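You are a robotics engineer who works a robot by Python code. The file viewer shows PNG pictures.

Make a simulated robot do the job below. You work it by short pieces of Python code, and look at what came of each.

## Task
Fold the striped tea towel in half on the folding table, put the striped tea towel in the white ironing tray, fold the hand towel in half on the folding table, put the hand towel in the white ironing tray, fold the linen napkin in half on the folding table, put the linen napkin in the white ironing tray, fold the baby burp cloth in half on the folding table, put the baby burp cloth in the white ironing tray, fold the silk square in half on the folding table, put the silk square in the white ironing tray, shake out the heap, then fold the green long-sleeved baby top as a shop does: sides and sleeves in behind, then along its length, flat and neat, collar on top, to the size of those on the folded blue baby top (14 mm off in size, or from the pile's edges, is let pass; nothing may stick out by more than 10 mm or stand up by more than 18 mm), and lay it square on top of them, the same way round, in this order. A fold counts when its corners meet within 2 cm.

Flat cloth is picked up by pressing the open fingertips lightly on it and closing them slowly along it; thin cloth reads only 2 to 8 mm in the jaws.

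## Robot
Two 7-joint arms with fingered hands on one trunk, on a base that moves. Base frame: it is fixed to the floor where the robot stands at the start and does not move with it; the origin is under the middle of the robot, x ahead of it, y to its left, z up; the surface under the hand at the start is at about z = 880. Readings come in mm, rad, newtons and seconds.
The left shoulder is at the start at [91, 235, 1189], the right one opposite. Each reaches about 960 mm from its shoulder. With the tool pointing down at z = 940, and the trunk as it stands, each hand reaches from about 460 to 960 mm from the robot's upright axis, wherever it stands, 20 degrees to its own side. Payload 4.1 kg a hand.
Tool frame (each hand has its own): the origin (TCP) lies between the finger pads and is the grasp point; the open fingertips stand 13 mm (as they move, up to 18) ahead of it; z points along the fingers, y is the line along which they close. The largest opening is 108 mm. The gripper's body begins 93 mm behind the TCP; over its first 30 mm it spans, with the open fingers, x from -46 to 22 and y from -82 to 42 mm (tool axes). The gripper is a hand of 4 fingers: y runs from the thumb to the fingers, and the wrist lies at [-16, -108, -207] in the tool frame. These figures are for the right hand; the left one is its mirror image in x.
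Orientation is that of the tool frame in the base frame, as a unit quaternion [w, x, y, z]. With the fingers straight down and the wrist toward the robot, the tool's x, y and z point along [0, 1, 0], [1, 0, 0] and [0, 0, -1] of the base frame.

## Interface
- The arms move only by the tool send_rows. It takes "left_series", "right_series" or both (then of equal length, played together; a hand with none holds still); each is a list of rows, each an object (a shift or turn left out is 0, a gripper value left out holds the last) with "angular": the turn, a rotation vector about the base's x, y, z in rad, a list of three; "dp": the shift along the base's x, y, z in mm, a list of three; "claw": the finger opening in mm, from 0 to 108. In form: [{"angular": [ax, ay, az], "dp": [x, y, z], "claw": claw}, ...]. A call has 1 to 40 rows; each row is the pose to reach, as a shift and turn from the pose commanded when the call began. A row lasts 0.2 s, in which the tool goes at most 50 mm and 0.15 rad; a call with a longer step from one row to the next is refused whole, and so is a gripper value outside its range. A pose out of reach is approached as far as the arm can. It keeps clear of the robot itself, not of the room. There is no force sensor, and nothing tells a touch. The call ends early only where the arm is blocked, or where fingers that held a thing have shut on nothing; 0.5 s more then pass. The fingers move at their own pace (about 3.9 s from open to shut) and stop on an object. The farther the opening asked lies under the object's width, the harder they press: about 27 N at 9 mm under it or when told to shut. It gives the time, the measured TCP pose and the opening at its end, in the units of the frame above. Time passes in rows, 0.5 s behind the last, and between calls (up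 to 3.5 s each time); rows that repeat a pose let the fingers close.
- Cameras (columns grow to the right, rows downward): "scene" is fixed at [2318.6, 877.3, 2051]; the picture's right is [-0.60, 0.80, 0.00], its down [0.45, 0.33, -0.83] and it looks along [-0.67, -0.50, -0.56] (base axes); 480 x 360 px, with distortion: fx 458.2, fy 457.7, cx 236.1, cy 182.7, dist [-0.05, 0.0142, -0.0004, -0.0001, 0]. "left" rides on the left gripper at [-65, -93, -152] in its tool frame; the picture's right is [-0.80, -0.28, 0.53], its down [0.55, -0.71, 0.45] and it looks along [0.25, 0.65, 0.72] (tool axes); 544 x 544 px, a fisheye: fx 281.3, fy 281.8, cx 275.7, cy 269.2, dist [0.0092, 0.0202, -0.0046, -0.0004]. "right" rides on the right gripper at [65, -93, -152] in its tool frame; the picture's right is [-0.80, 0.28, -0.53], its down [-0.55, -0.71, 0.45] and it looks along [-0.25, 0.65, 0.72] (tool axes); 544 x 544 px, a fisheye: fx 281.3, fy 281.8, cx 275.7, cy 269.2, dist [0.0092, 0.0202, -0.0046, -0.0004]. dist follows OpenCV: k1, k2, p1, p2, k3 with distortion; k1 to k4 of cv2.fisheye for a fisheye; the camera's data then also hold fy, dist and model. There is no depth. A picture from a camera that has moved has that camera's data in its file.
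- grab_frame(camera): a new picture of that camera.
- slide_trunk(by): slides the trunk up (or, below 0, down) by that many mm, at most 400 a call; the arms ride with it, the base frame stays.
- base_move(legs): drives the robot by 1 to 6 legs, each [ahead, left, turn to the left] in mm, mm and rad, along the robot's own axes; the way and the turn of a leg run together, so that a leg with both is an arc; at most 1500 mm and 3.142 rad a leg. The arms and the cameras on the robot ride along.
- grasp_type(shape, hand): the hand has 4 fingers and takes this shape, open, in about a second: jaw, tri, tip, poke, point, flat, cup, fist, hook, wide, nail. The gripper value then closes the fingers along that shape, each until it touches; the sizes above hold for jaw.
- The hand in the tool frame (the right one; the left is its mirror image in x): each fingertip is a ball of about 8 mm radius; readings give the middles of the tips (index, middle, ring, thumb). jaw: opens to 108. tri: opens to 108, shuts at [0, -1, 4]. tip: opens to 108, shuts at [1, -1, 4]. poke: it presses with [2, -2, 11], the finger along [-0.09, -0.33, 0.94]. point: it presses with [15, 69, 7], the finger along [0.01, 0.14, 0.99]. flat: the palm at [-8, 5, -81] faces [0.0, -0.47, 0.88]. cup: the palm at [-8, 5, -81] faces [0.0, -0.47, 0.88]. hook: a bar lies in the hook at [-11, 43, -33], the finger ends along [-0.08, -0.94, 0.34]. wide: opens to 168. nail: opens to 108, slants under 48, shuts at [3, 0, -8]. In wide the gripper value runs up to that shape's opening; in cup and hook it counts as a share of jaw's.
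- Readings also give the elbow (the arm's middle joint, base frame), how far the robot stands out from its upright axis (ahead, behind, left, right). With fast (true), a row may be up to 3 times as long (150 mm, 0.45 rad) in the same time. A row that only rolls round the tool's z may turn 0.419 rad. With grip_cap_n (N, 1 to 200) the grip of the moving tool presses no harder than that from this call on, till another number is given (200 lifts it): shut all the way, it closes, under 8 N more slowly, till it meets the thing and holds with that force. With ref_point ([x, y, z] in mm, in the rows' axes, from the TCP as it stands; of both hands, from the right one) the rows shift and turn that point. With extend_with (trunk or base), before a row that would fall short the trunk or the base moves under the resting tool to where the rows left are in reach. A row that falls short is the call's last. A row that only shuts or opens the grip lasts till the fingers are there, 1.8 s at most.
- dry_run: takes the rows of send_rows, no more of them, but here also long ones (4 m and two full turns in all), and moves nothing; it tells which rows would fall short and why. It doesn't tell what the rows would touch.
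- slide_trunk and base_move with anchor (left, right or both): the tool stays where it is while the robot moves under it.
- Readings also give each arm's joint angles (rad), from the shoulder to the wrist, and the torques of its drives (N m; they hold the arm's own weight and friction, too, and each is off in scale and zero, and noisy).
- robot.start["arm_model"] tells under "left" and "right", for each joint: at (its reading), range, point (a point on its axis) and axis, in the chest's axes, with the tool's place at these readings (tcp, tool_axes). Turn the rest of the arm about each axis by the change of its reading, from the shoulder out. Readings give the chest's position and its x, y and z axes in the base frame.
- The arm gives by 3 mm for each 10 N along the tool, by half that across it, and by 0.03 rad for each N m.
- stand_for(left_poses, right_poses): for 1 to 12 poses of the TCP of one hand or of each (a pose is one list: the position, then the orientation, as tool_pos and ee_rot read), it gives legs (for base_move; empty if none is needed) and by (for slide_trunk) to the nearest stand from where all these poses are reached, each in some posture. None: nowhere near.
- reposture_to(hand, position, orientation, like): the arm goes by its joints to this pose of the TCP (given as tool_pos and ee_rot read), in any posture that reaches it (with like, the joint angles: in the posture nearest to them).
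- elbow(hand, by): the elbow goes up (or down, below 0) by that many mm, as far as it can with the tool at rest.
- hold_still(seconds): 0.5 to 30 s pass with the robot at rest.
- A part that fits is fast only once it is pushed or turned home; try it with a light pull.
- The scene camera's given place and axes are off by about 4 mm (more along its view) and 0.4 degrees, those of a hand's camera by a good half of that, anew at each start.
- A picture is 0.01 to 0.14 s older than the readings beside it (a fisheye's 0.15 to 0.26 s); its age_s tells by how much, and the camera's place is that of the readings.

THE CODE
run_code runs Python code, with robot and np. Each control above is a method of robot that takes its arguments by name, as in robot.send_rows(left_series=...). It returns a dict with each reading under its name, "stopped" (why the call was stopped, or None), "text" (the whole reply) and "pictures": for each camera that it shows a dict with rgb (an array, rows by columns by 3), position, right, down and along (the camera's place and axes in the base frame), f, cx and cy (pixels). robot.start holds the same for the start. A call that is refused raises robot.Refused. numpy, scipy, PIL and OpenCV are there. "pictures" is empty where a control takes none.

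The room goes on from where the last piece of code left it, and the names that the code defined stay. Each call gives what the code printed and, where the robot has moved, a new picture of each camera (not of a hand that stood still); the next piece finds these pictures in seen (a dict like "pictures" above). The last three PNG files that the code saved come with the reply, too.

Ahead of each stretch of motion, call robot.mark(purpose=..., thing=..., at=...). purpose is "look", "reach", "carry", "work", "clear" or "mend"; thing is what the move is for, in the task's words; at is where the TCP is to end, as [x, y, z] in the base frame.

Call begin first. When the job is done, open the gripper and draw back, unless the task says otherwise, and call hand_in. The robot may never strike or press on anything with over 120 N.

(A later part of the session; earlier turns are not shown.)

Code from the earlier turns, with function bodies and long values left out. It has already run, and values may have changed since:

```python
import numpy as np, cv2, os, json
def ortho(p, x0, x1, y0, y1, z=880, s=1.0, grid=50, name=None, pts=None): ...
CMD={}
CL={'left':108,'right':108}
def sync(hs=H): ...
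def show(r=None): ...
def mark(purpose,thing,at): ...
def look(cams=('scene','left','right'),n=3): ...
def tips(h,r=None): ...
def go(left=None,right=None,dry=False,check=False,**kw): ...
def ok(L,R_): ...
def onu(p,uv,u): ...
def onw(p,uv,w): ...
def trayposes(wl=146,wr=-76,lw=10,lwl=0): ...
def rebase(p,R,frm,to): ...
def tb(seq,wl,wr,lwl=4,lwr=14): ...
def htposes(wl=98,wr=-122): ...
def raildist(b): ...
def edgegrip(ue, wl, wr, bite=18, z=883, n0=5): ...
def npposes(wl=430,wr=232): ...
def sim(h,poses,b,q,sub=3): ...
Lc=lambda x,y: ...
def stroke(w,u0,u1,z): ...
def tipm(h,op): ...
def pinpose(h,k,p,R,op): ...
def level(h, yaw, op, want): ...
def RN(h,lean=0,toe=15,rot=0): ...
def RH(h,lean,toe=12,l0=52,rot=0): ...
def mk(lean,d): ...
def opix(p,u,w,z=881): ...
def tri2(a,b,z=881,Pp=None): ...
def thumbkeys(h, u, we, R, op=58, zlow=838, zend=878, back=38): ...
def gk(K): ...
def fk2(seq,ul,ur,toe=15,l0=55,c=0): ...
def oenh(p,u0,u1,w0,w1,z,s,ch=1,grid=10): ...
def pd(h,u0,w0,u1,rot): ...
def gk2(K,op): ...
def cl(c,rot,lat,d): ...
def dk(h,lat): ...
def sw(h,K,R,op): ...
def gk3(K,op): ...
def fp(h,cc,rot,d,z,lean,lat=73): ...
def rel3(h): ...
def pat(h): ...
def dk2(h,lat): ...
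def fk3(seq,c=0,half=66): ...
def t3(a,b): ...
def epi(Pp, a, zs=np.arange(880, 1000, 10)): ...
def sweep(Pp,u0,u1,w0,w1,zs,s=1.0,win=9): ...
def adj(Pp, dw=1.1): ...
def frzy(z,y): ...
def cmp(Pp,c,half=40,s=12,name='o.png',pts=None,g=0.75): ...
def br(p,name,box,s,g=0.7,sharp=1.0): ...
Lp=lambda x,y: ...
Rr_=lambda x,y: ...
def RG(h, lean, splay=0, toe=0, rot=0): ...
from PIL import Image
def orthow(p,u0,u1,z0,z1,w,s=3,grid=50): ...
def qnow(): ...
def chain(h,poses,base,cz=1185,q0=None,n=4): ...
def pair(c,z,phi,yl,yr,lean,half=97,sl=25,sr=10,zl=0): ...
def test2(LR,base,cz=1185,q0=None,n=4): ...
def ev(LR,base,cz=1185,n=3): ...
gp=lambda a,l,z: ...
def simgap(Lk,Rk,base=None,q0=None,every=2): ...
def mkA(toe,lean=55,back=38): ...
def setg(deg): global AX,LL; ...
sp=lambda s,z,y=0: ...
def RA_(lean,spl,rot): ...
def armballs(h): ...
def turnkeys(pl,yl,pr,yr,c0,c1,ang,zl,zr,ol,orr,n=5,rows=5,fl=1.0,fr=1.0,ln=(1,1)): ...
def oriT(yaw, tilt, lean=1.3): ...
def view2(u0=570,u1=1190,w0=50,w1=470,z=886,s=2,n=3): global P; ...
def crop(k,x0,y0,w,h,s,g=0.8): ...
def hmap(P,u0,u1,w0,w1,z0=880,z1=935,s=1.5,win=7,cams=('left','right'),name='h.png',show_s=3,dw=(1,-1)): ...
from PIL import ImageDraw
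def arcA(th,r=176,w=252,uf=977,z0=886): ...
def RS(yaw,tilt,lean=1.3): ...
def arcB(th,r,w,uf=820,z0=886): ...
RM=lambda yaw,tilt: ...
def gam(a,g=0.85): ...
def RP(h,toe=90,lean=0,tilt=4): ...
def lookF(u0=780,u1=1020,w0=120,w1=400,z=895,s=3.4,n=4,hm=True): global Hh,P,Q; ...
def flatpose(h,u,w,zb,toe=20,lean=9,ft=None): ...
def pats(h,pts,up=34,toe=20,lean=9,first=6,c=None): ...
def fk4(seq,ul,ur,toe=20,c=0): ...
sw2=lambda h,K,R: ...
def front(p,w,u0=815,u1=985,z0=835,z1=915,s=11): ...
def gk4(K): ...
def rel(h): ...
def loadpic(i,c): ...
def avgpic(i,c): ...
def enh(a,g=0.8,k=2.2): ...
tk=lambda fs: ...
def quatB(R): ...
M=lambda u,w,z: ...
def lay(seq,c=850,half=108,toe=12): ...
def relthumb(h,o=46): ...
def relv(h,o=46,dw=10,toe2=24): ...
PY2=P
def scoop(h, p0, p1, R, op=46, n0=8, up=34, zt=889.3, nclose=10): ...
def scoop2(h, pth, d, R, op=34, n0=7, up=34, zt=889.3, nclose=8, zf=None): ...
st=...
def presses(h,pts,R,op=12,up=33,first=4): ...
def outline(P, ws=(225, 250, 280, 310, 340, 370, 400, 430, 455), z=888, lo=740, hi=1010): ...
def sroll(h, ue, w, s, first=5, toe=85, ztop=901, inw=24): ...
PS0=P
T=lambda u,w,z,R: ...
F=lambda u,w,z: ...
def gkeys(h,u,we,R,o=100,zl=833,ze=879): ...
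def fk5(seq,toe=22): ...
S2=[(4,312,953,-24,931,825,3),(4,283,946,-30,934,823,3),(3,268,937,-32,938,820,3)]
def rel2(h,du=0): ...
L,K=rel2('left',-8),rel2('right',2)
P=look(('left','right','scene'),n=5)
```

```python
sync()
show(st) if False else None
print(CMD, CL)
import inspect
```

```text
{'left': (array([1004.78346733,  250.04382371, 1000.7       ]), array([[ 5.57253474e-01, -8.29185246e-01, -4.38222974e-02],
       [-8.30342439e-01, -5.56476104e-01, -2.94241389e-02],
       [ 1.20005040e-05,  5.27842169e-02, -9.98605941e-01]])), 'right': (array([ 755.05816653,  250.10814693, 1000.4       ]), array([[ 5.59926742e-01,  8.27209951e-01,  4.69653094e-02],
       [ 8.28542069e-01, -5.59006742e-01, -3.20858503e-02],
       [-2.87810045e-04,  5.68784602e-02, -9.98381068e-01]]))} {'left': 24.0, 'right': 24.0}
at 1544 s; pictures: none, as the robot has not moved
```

```python
P=look()
from PIL import Image
print(P.keys())
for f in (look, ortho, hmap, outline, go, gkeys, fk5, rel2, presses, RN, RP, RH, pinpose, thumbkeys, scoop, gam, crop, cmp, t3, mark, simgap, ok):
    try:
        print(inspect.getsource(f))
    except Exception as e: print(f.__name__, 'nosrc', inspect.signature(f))
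```

```text
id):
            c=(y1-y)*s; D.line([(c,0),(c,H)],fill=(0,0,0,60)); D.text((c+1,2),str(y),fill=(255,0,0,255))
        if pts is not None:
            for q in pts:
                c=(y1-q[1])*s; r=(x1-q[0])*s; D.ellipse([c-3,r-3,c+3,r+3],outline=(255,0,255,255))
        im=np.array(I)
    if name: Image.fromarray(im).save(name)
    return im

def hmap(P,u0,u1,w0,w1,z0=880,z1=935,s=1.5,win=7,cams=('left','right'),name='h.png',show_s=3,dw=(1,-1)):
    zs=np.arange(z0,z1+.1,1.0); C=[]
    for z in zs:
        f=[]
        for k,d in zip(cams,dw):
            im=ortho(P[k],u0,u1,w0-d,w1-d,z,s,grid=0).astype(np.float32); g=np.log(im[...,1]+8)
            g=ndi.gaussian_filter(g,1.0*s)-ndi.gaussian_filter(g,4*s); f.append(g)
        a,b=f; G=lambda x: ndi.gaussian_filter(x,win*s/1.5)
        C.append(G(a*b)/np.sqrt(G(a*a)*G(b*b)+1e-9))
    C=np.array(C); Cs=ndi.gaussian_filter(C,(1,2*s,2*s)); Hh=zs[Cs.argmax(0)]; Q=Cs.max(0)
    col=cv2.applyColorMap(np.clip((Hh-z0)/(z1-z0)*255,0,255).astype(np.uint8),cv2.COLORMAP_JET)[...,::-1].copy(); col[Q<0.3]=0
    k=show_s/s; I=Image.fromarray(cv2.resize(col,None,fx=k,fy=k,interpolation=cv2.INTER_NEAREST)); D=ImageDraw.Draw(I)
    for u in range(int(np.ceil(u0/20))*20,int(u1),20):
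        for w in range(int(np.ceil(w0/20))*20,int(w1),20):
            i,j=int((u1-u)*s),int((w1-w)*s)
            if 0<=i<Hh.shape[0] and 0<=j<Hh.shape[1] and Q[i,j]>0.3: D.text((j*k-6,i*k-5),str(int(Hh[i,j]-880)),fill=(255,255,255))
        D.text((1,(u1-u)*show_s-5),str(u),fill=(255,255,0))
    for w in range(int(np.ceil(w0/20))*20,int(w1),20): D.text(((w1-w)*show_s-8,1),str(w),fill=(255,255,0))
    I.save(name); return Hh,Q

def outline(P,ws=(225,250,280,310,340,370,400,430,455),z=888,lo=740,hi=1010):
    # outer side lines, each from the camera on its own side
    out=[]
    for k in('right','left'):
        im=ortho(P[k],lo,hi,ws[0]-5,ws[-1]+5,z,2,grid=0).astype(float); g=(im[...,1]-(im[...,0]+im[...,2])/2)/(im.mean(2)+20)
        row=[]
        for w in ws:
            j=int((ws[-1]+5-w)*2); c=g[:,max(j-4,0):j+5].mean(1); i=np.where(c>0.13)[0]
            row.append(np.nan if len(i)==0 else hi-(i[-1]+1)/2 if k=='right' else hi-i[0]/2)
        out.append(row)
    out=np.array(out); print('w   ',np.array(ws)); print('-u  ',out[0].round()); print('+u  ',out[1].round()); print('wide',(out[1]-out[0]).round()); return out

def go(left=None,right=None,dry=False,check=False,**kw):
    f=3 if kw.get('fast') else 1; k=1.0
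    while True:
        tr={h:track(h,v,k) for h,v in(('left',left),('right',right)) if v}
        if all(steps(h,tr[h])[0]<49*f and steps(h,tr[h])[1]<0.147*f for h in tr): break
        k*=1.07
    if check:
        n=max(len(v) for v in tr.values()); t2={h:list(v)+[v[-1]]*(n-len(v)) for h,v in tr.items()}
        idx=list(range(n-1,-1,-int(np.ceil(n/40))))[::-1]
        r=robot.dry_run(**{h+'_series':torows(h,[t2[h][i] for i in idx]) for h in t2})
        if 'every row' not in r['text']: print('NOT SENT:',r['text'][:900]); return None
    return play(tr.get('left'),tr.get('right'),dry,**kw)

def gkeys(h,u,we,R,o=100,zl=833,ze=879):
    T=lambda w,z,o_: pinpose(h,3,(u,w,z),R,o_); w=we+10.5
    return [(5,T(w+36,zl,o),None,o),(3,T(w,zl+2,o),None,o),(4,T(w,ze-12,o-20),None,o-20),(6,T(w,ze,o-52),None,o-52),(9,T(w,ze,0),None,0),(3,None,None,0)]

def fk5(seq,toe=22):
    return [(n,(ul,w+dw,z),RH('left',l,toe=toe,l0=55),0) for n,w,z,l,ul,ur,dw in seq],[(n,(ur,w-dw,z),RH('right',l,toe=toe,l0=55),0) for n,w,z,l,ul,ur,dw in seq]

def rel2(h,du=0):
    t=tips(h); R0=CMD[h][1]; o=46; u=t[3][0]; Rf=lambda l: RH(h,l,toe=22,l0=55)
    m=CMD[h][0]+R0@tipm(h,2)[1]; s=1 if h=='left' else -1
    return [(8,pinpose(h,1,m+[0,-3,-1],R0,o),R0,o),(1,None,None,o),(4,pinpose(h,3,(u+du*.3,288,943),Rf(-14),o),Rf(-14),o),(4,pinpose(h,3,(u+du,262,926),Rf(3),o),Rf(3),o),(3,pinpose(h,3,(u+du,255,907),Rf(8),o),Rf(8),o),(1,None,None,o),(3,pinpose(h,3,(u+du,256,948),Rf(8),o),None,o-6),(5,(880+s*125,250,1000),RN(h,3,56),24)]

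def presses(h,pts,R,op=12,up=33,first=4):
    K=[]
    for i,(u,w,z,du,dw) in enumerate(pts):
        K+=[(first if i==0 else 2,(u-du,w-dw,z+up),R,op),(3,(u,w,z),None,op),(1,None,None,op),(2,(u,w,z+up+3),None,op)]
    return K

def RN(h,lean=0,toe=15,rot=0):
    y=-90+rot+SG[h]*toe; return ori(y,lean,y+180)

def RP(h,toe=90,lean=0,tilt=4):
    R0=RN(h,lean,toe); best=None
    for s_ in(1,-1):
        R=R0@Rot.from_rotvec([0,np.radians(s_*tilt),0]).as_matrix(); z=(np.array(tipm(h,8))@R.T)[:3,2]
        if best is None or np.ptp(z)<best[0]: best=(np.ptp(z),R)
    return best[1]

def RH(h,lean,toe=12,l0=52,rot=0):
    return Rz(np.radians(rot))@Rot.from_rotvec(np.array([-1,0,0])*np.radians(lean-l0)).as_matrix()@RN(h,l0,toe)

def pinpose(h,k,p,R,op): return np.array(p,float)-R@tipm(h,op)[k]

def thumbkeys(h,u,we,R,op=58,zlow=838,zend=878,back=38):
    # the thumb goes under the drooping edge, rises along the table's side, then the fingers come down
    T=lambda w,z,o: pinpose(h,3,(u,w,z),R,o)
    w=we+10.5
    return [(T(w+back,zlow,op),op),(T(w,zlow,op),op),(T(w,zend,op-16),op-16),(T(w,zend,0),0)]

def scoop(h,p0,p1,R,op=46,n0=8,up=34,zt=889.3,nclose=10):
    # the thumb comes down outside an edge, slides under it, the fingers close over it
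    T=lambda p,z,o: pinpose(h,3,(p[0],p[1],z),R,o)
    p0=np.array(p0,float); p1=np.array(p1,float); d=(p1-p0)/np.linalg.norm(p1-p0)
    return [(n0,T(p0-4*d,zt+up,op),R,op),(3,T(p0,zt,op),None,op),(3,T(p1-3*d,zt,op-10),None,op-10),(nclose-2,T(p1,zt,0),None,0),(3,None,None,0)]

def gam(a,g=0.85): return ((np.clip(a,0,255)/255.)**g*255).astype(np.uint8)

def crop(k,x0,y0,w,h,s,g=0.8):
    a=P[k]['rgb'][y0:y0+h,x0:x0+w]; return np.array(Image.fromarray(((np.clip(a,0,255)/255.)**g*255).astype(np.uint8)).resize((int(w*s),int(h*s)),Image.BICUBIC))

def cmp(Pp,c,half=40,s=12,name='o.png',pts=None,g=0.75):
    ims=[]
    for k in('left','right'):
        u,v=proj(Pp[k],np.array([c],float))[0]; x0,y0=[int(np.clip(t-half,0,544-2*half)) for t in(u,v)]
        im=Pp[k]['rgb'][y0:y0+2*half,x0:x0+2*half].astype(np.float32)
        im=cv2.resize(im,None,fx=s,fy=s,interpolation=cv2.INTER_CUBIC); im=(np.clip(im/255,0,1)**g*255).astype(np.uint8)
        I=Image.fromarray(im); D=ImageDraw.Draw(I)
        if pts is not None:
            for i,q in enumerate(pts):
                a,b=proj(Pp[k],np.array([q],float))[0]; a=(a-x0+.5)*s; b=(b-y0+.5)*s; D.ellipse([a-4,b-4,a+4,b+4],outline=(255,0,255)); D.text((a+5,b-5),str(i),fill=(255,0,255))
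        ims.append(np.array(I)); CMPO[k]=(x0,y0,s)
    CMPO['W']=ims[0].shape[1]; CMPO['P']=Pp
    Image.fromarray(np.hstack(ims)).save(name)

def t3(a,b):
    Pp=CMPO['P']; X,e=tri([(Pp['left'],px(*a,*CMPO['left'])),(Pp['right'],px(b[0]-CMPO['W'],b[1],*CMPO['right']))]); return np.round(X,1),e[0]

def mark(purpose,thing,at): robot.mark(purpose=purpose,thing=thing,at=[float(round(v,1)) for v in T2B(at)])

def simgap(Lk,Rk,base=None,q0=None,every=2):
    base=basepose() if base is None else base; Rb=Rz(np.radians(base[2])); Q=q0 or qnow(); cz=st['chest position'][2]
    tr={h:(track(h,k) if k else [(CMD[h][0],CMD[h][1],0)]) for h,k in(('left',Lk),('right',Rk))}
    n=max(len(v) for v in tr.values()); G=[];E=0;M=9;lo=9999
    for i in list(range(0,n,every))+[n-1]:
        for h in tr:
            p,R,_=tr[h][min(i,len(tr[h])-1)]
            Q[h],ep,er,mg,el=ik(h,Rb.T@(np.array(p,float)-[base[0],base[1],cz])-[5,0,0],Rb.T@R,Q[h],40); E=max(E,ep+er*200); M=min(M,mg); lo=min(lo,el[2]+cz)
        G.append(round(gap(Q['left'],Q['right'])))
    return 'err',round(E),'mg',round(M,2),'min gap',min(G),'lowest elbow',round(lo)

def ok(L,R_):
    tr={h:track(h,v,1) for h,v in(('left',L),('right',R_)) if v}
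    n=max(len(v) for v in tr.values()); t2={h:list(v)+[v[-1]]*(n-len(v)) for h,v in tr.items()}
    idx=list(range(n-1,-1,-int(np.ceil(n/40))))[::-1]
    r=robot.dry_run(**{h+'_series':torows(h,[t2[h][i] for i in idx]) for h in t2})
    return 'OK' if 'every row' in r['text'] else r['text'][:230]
at 1544 s; pictures: none, as the robot has not moved
```

```python
a=gam(ortho(P['left'],740,1020,170,400,905,3.2,grid=20),0.75); b=gam(ortho(P['right'],740,1020,170,400,905,3.2,grid=20),0.75)
Image.fromarray(np.hstack([a,b])).save('a.png')
Image.fromarray(np.hstack([gam(P['left']['rgb'],0.8),gam(P['right']['rgb'],0.8)])).resize((1632,816),Image.BICUBIC).save('b.png')
cmp(P,(880,280,905),half=110,s=4,name='c.png')
```

```text
at 1544 s; pictures: a.png, b.png, c.png
```

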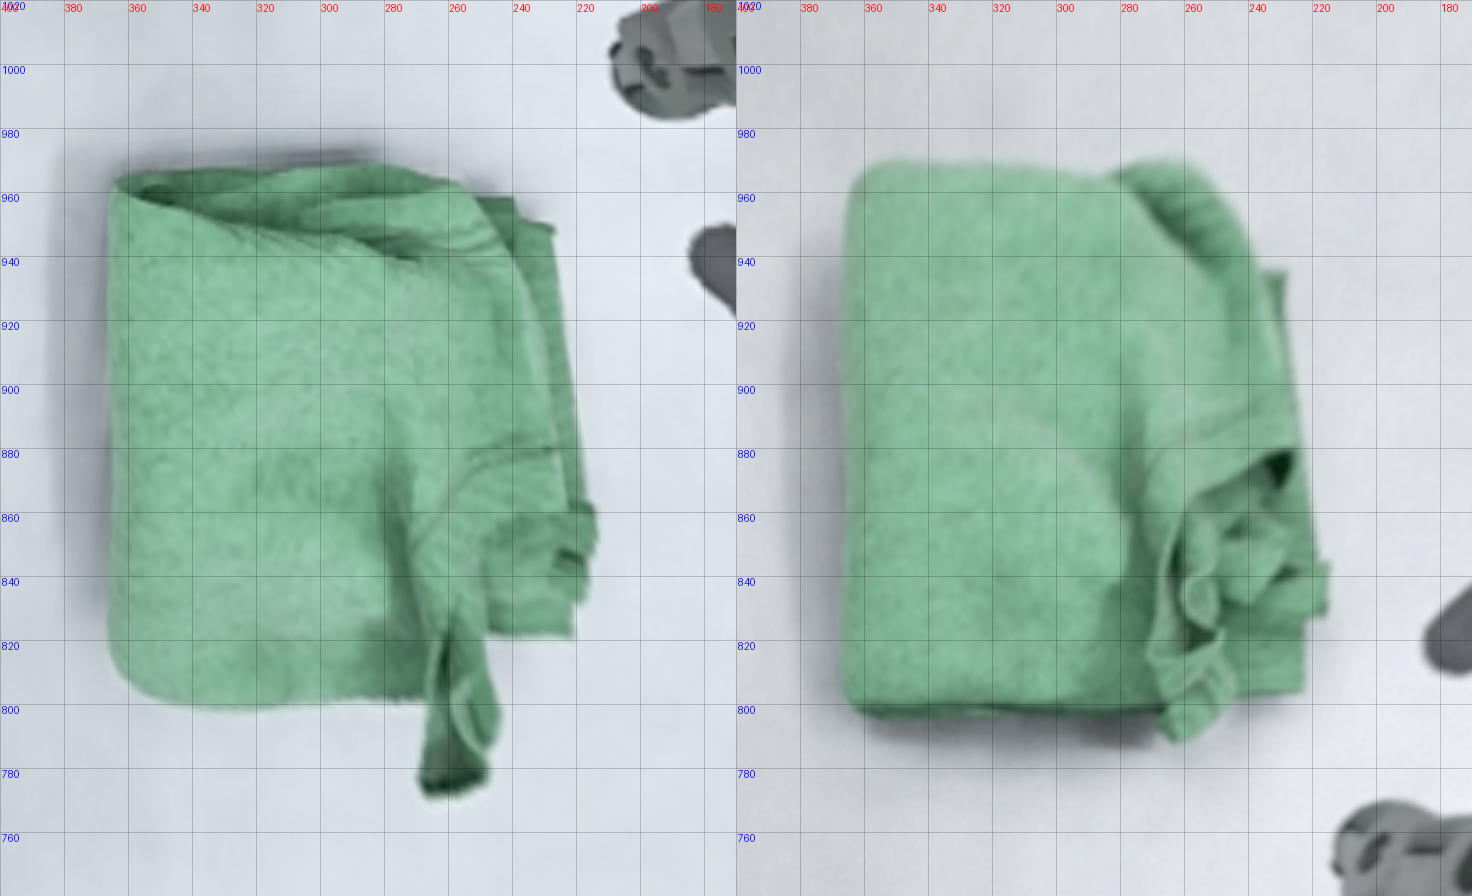

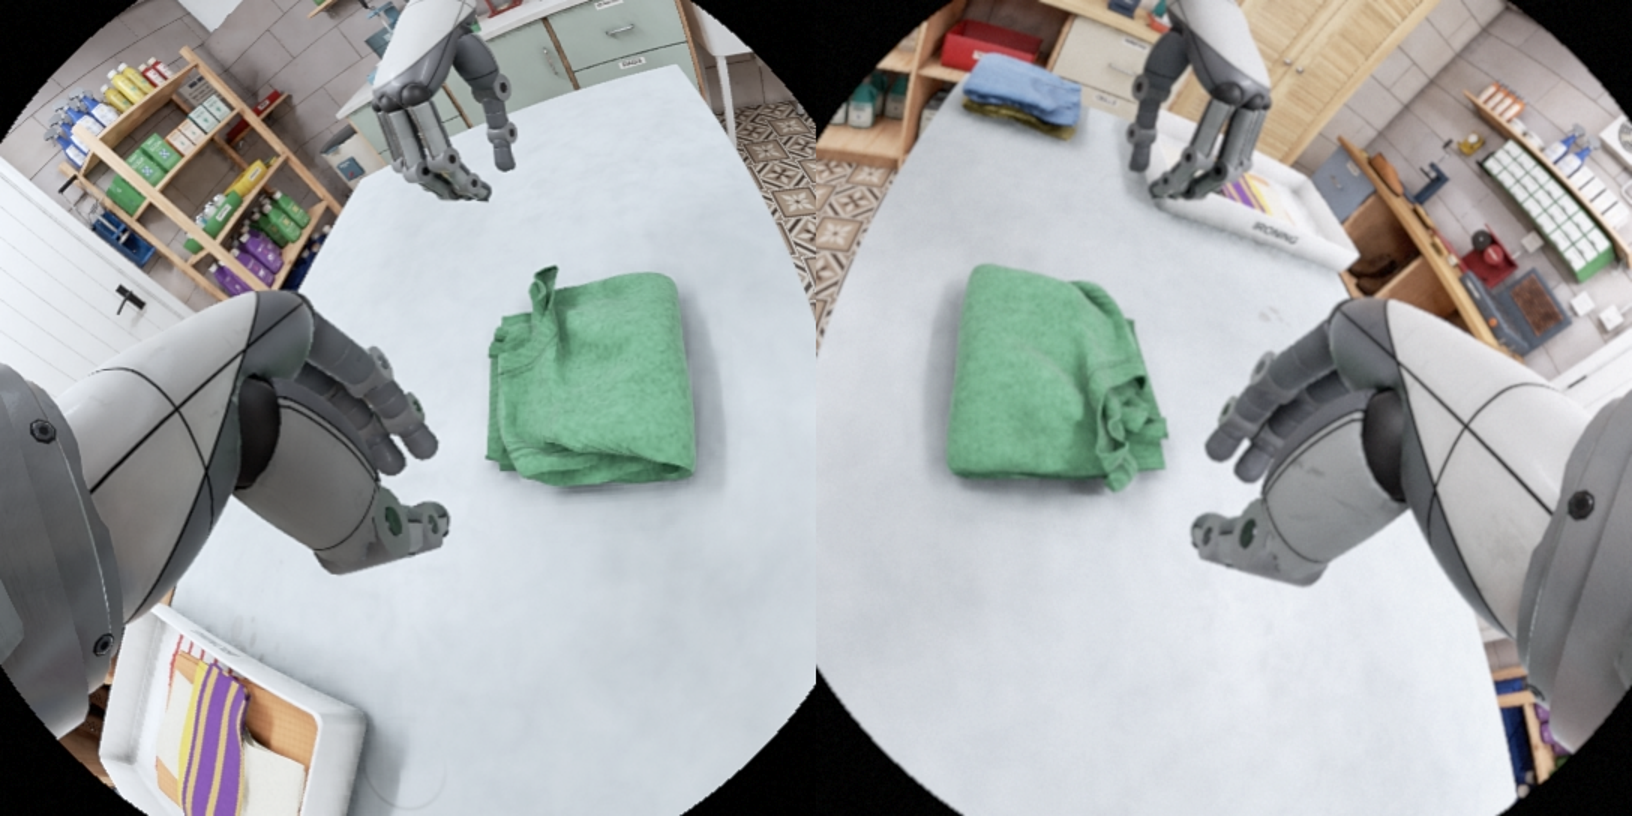

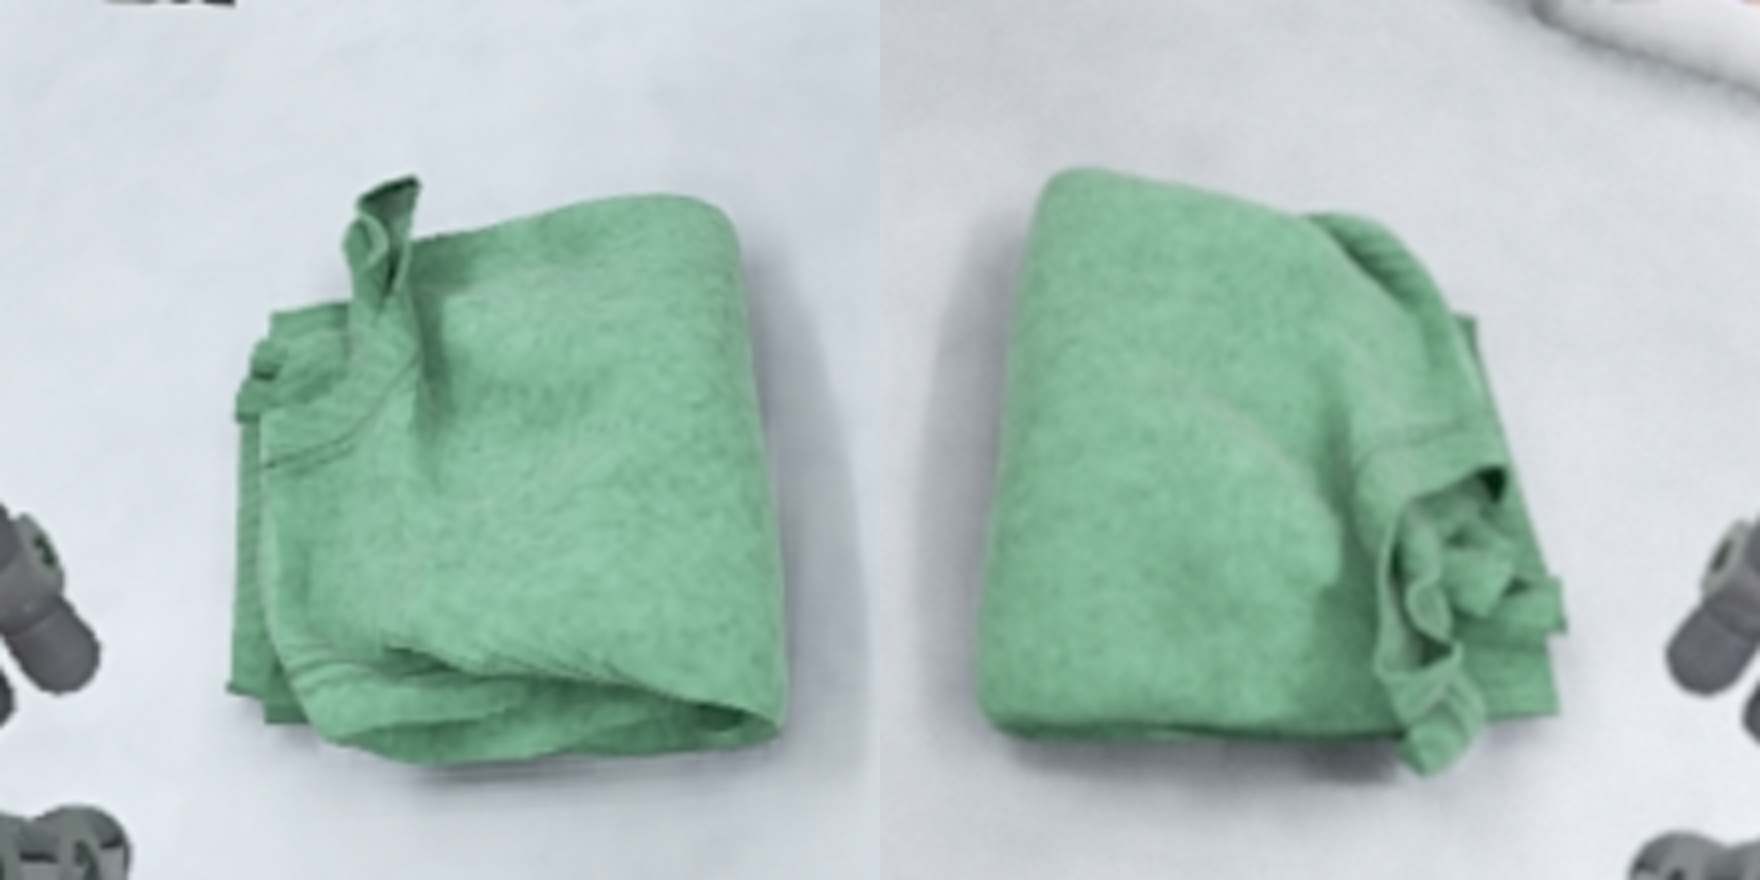

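```python
G=globals()
ims=[]
for nm in ('PS4','PS5','PS6','PY1','PY2','PS0'):
    Q=G[nm]; row=[]
    for k in ('left','right'):
        row.append(gam(Q[k]['rgb'],0.8) if k in Q else np.zeros((544,544,3),np.uint8))
    I=Image.fromarray(np.hstack(row)); ImageDraw.Draw(I).text((5,5),nm,fill=(255,255,0)); ims.append(np.array(I))
Image.fromarray(np.vstack([np.hstack(ims[i:i+2]) for i in (0,2,4)])).save('a.png')
ims=[]
for nm in ('PP1','PP2'):
    Q=G[nm]
    for k in ('left','right'):
        if k in Q: ims.append(gam(ortho(Q[k],1230,1440,250,470,915,2.2,grid=20),0.8))
Image.fromarray(np.hstack(ims)).save('b.png')
```

```text
at 1544 s; pictures: b.png
```

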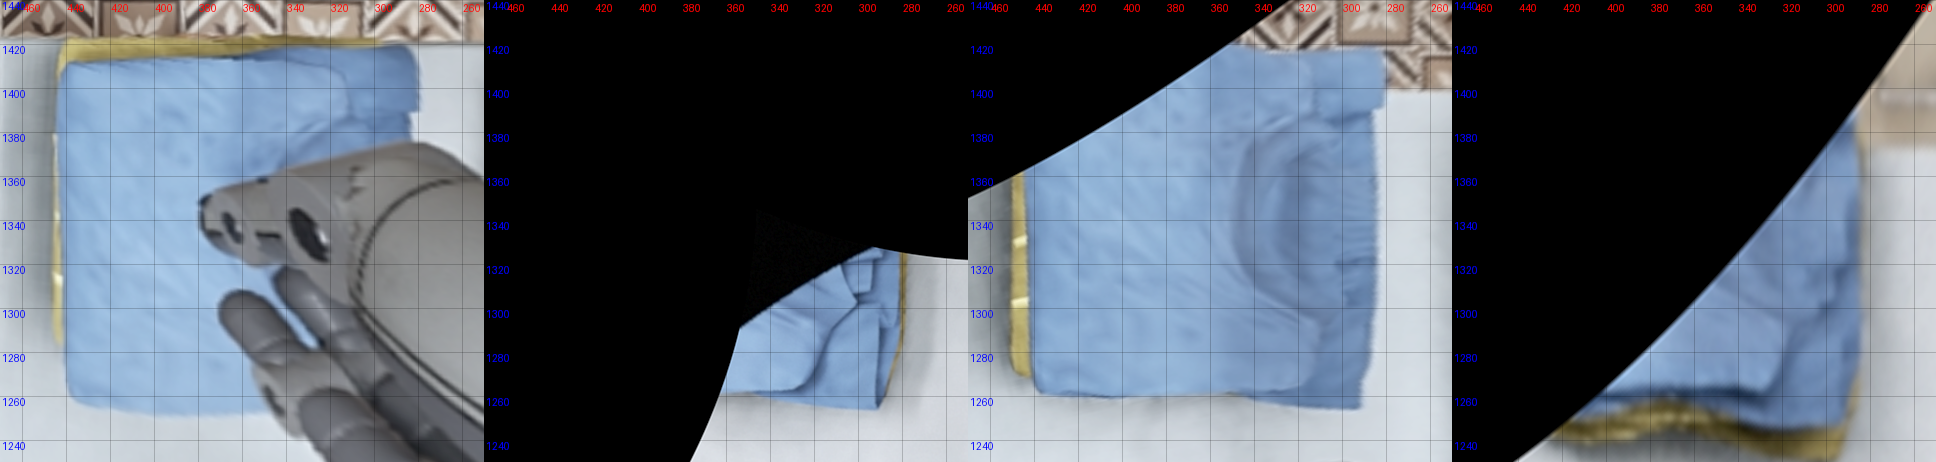

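```python
ims=[]
for nm in ('PS6','PY1','PY2','PS0'):
    Q=G[nm]; row=[]
    for k in ('left','right'):
        row.append(gam(Q[k]['rgb'],0.8) if k in Q else np.zeros((544,544,3),np.uint8))
    I=Image.fromarray(np.hstack(row)).resize((900,450)); ImageDraw.Draw(I).text((5,5),nm,fill=(255,255,0)); ims.append(np.array(I))
Image.fromarray(np.vstack([np.hstack(ims[i:i+2]) for i in (0,2)])).save('a.png')
```

```text
at 1544 s; pictures: a.png
```

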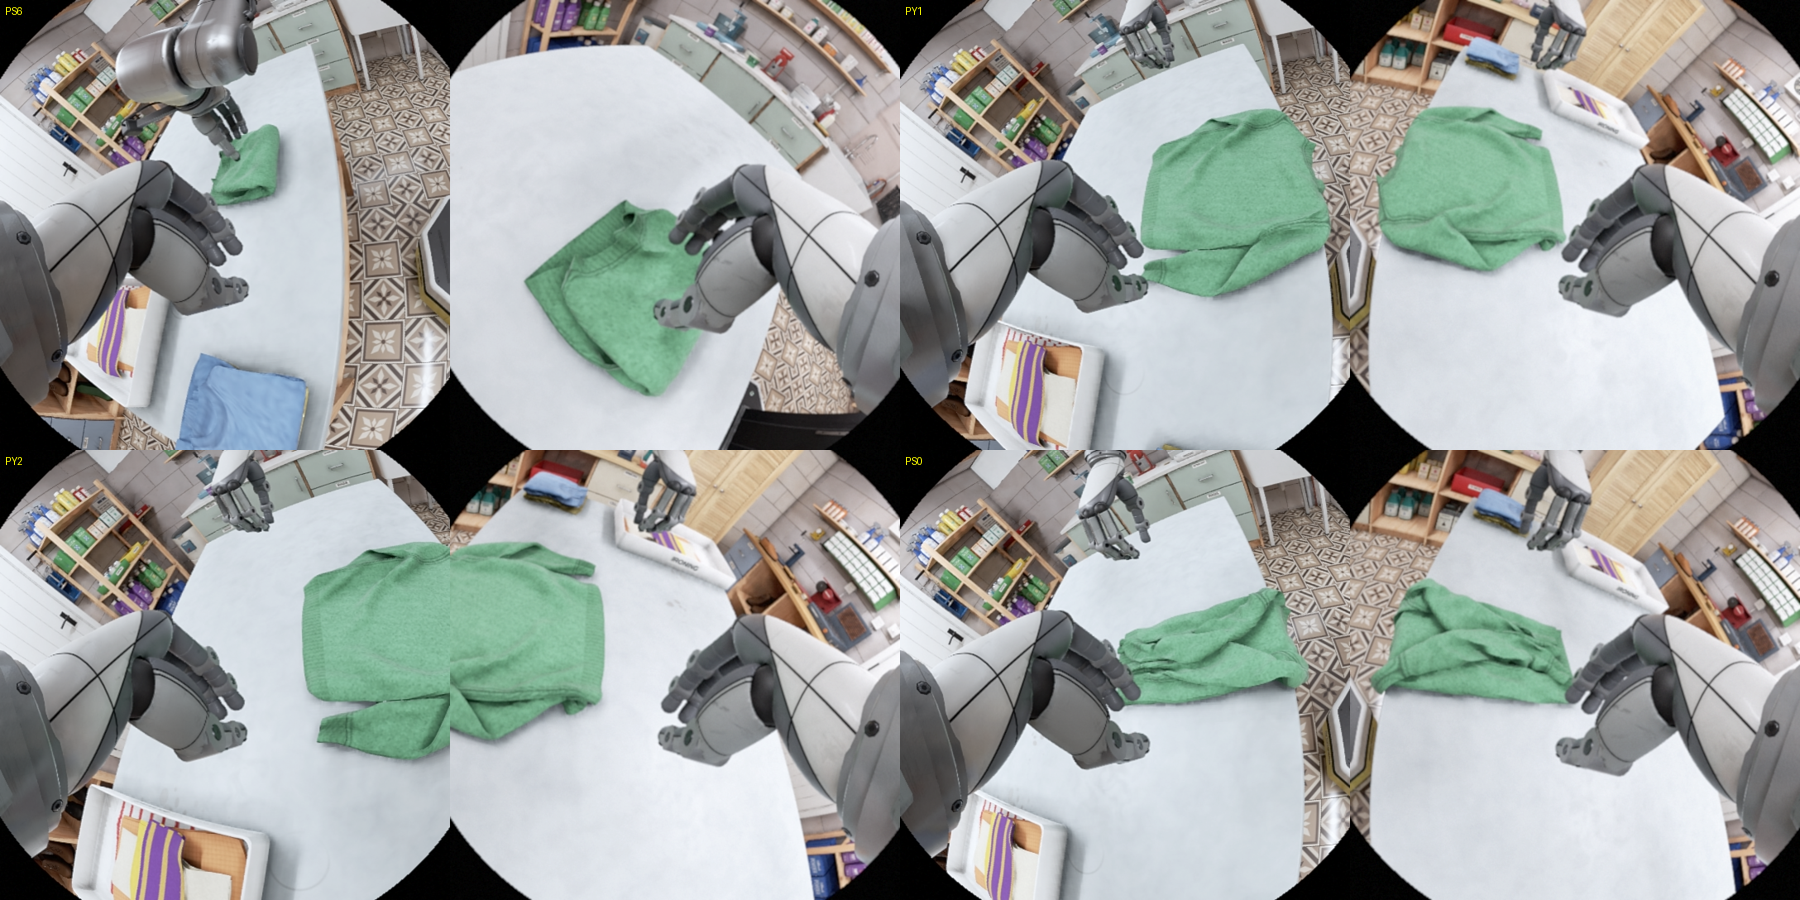

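```python
Q=PS0
a=gam(ortho(Q['left'],760,1000,180,540,895,2.5,grid=20),0.75); b=gam(ortho(Q['right'],760,1000,180,540,895,2.5,grid=20),0.75)
Image.fromarray(np.hstack([a,b])).save('a.png')
Q=PY2
a=gam(ortho(Q['left'],640,1120,160,540,885,1.8,grid=40),0.75); b=gam(ortho(Q['right'],640,1120,160,540,885,1.8,grid=40),0.75)
Image.fromarray(np.hstack([a,b])).save('b.png')
Hh,Qq=hmap(P,760,1000,190,390,z0=880,z1=950,show_s=4)
```

```text
at 1544 s; pictures: a.png, b.png, h.png
```

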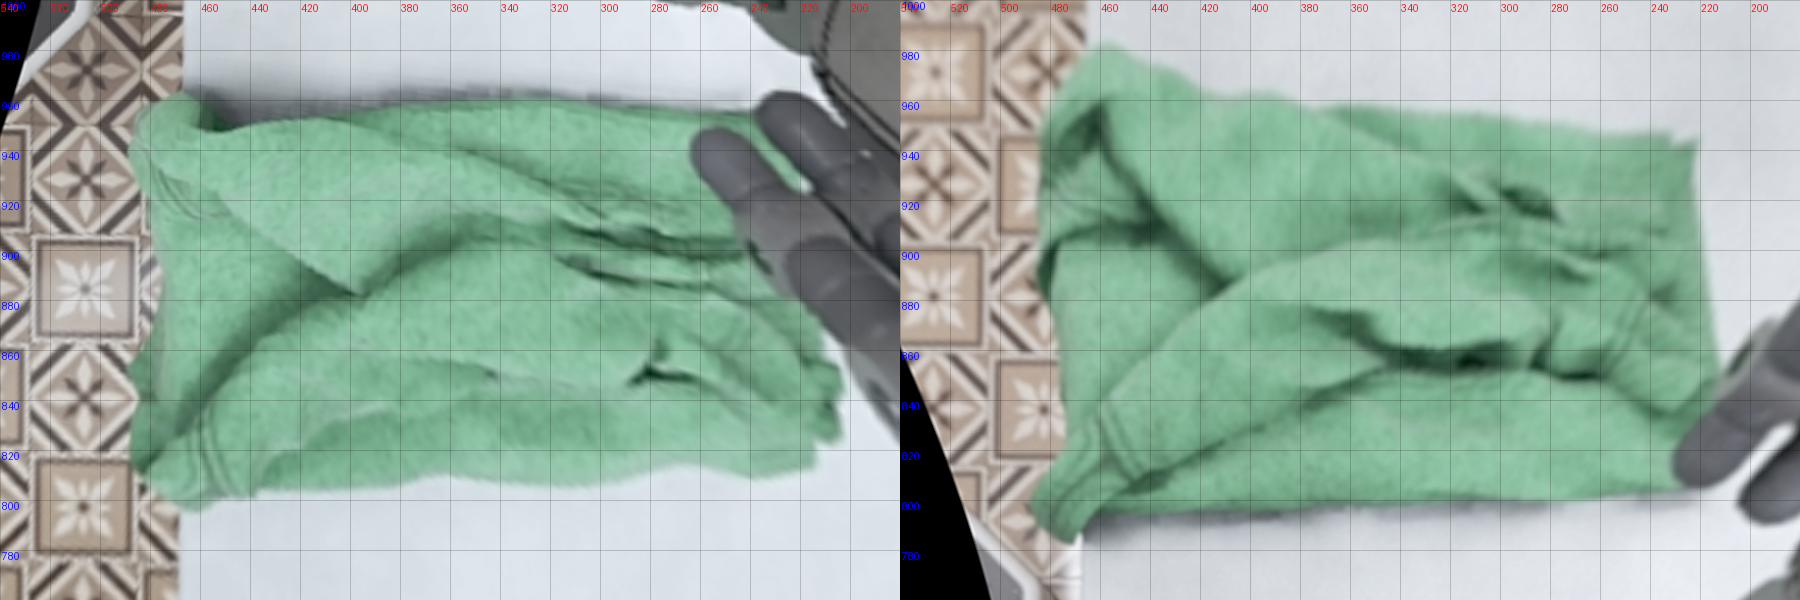

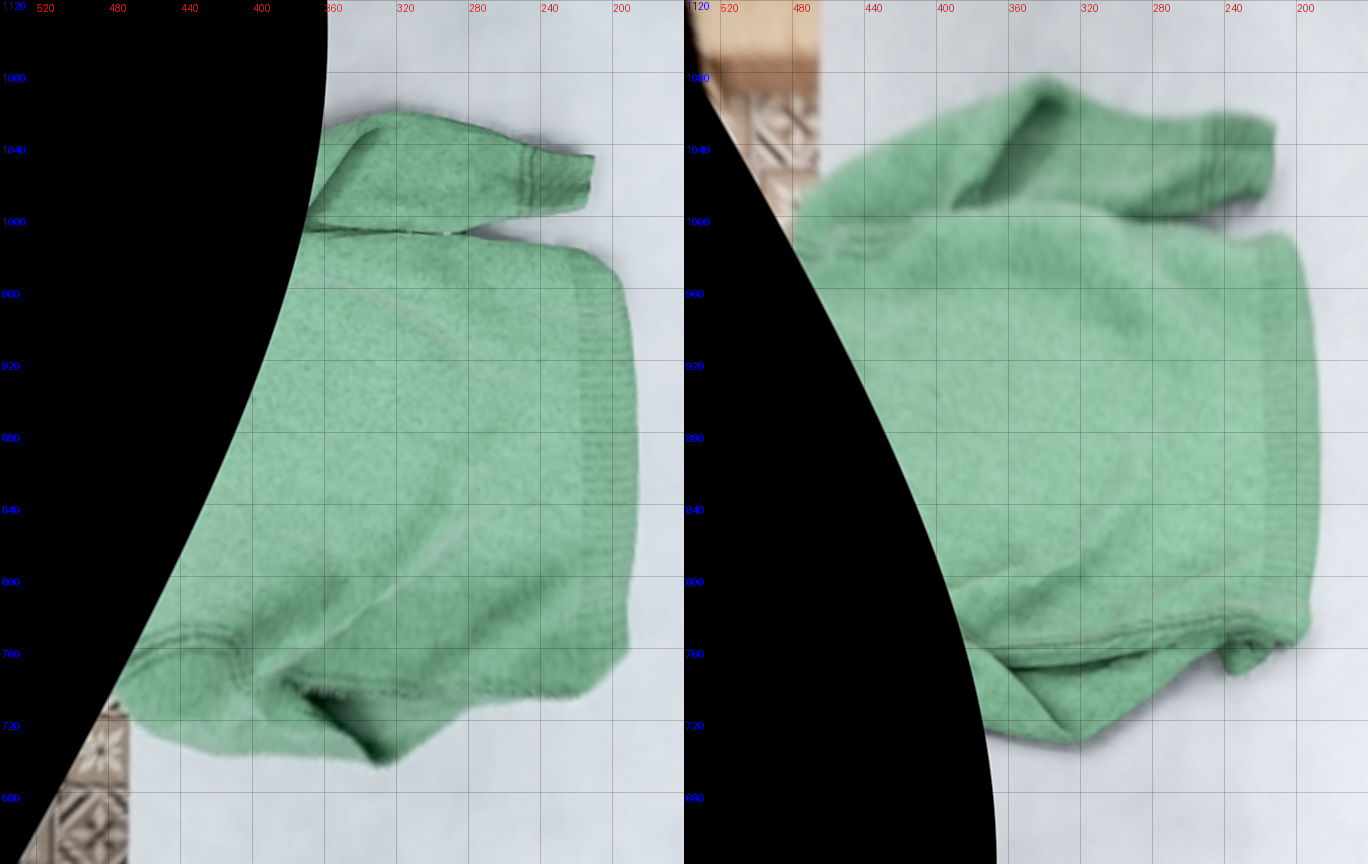

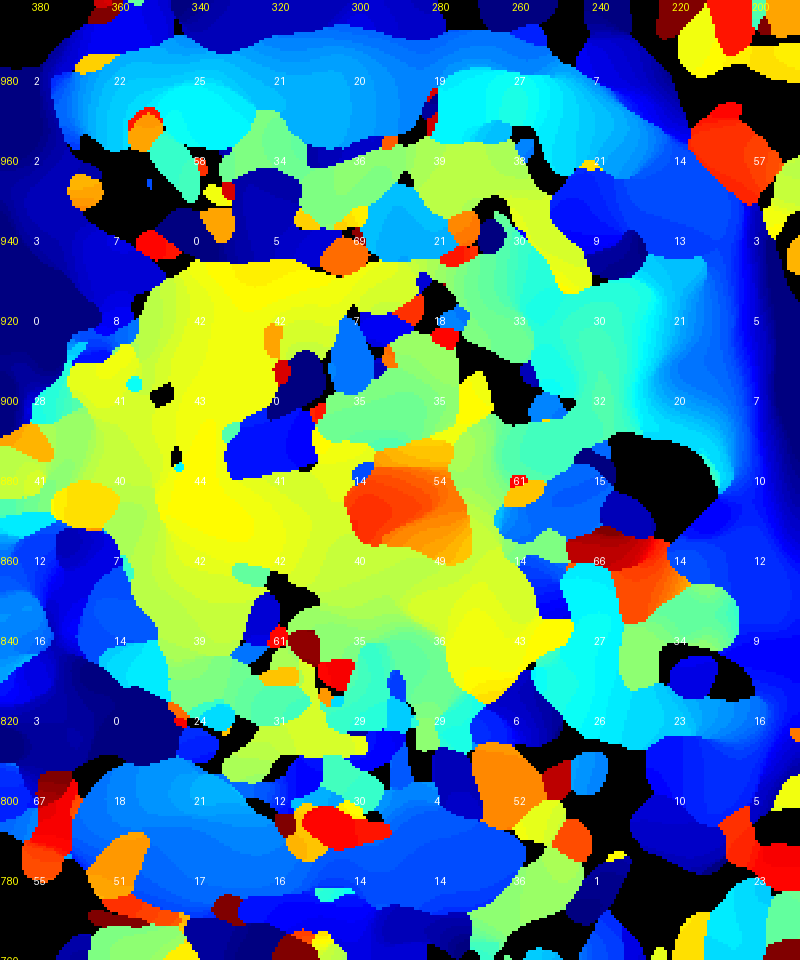

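```python
cmp(P,(820,258,920),half=45,s=10,name='a.png')
cmp(P,(935,262,910),half=55,s=8,name='b.png')
print({k:np.round(P[k]['position'] if 'position' in P[k] else 0) for k in ('left','right')}, P['left'].keys())
print(tips('left'),tips('right'))
print(np.round(tipm('right',50),1), np.round(tipm('right',0),1))
```

```text
{'left': array([1052.,  360., 1147.]), 'right': array([ 707.,  360., 1147.])} dict_keys(['position', 'right', 'down', 'along', 'f', 'cx', 'cy', 'fy', 'dist', 'model', 'age_s', 'rgb'])
[[ 984.18758022  247.06052322  998.08669704]
 [ 993.80980591  230.51555683  997.55110375]
 [1003.36582138  216.33487212 1001.95573194]
 [1018.4427689   259.21070911  997.42712774]] [[ 777.20954566  244.551631    998.11493254]
 [ 765.41720606  230.79574498  997.50147782]
 [ 756.3730994   216.9942471  1000.42428317]
 [ 738.13900027  260.09238956  996.47868487]]
[[  9.   32.5   4. ]
 [-10.   33.    4. ]
 [-28.   33.    0. ]
 [ -2.7 -33.1   2.5]] [[  9.   8.   4.]
 [-10.   8.   4.]
 [-28.   8.   0.]
 [  1.  -9.   3.]]
at 1544 s; pictures: a.png, b.png
```

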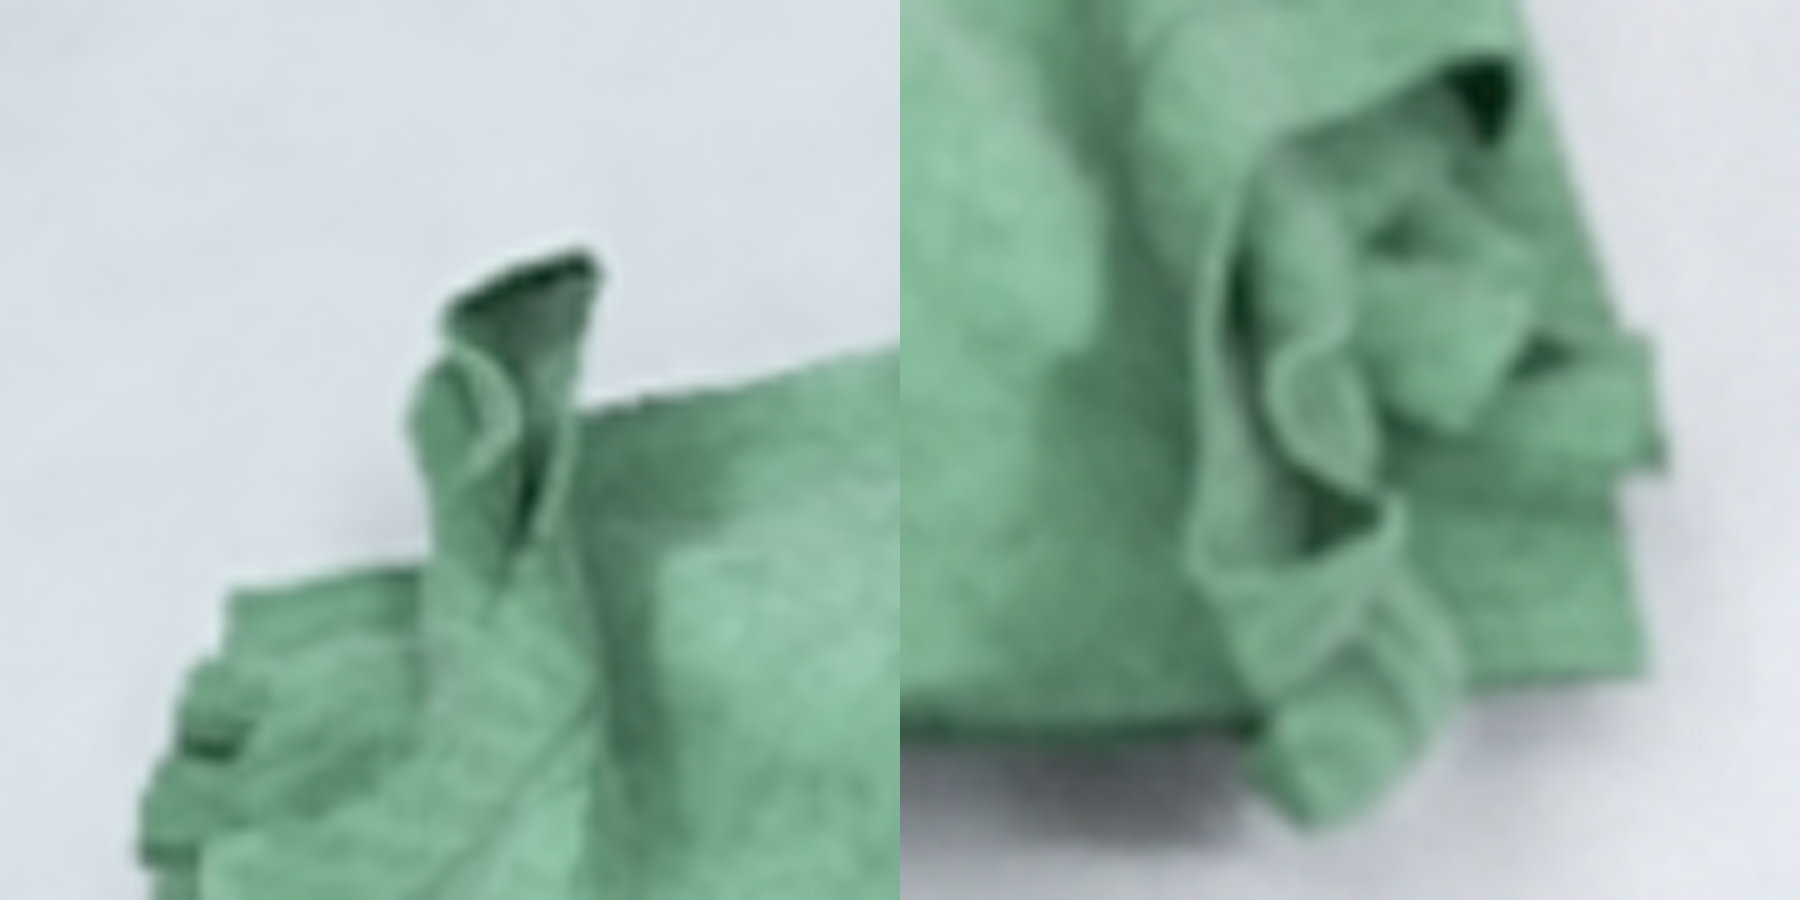

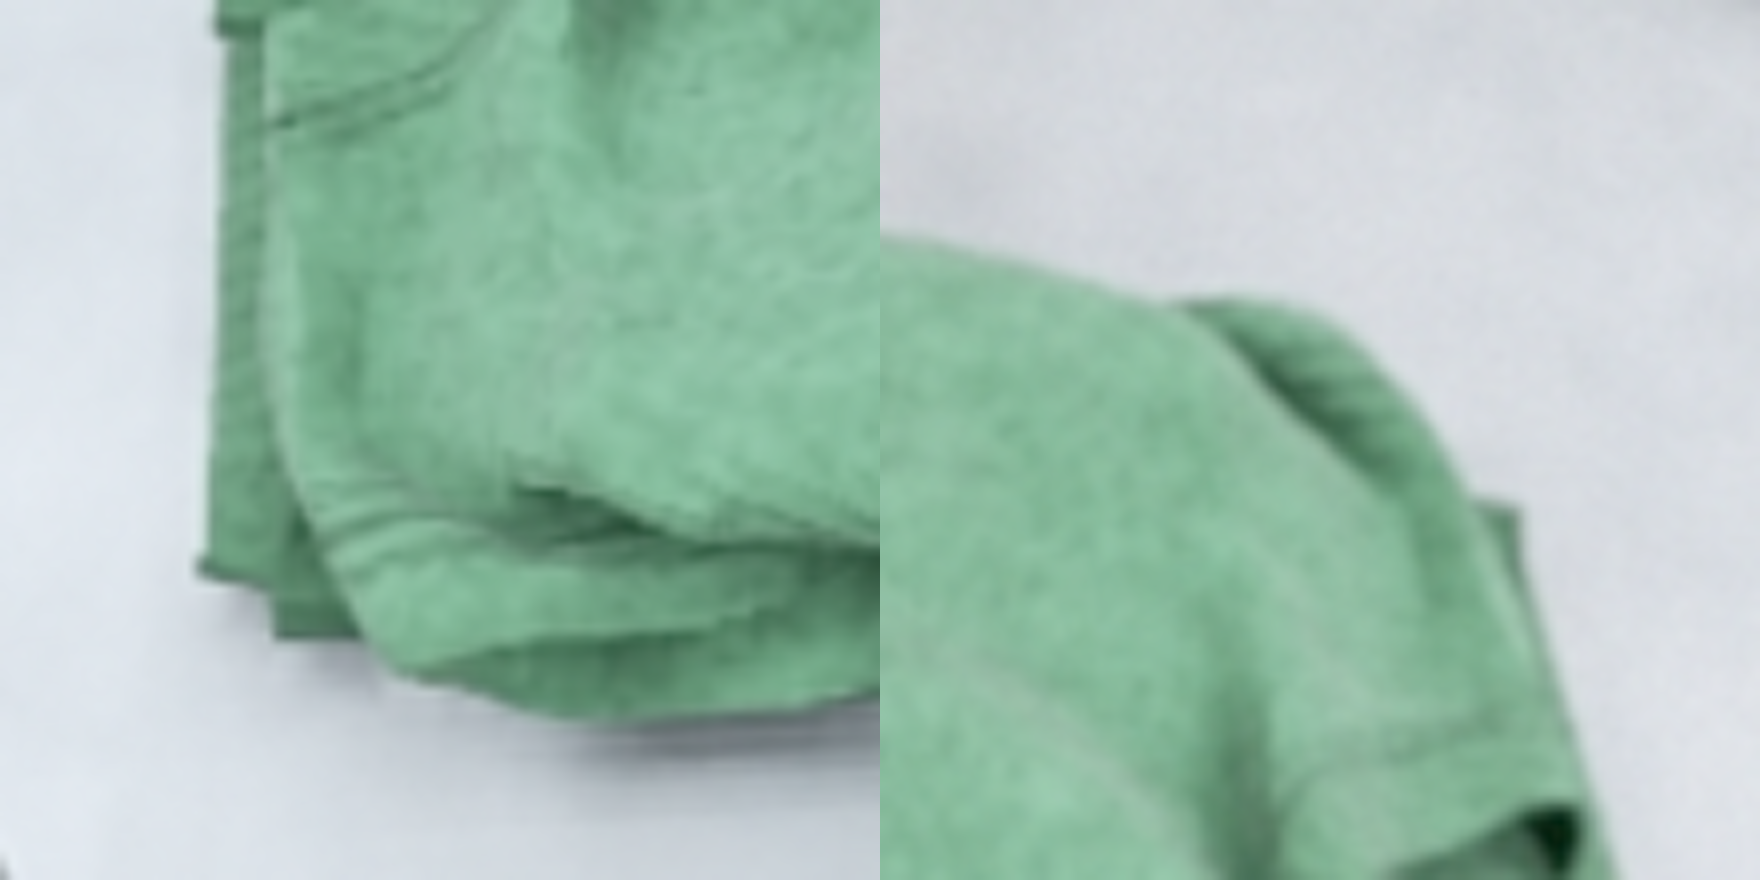

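```python
cmp(P,(820,258,920),half=45,s=10,name='a.png')
for a,b in (((595,265),(1200,565)),((445,320),(1398,510)),((512,410),(1275,400)),((555,530),(1205,320))): print(t3(a,b))
cmp(P,(935,262,910),half=55,s=8,name='b.png')
for a,b in (((272,125),(1555,700)),((400,670),(1320,320)),((330,560),(1440,440)),((198,570),(1520,510))): print(t3(a,b))
```

```text
(array([803.8, 279. , 930.4]), 0.7)
(array([809.2, 260.2, 931.8]), 0.2)
(array([822.1, 268.4, 927.4]), 0.9)
(array([834.5, 271.4, 919.5]), 0.8)
(array([888.5, 233.3, 917.2]), 0.1)
(array([964.1, 260. , 909. ]), 1.0)
(array([946.6, 242.3, 903.8]), 2.3)
(array([944.4, 221.7, 894.8]), 0.5)
at 1544 s; pictures: a.png, b.png
```

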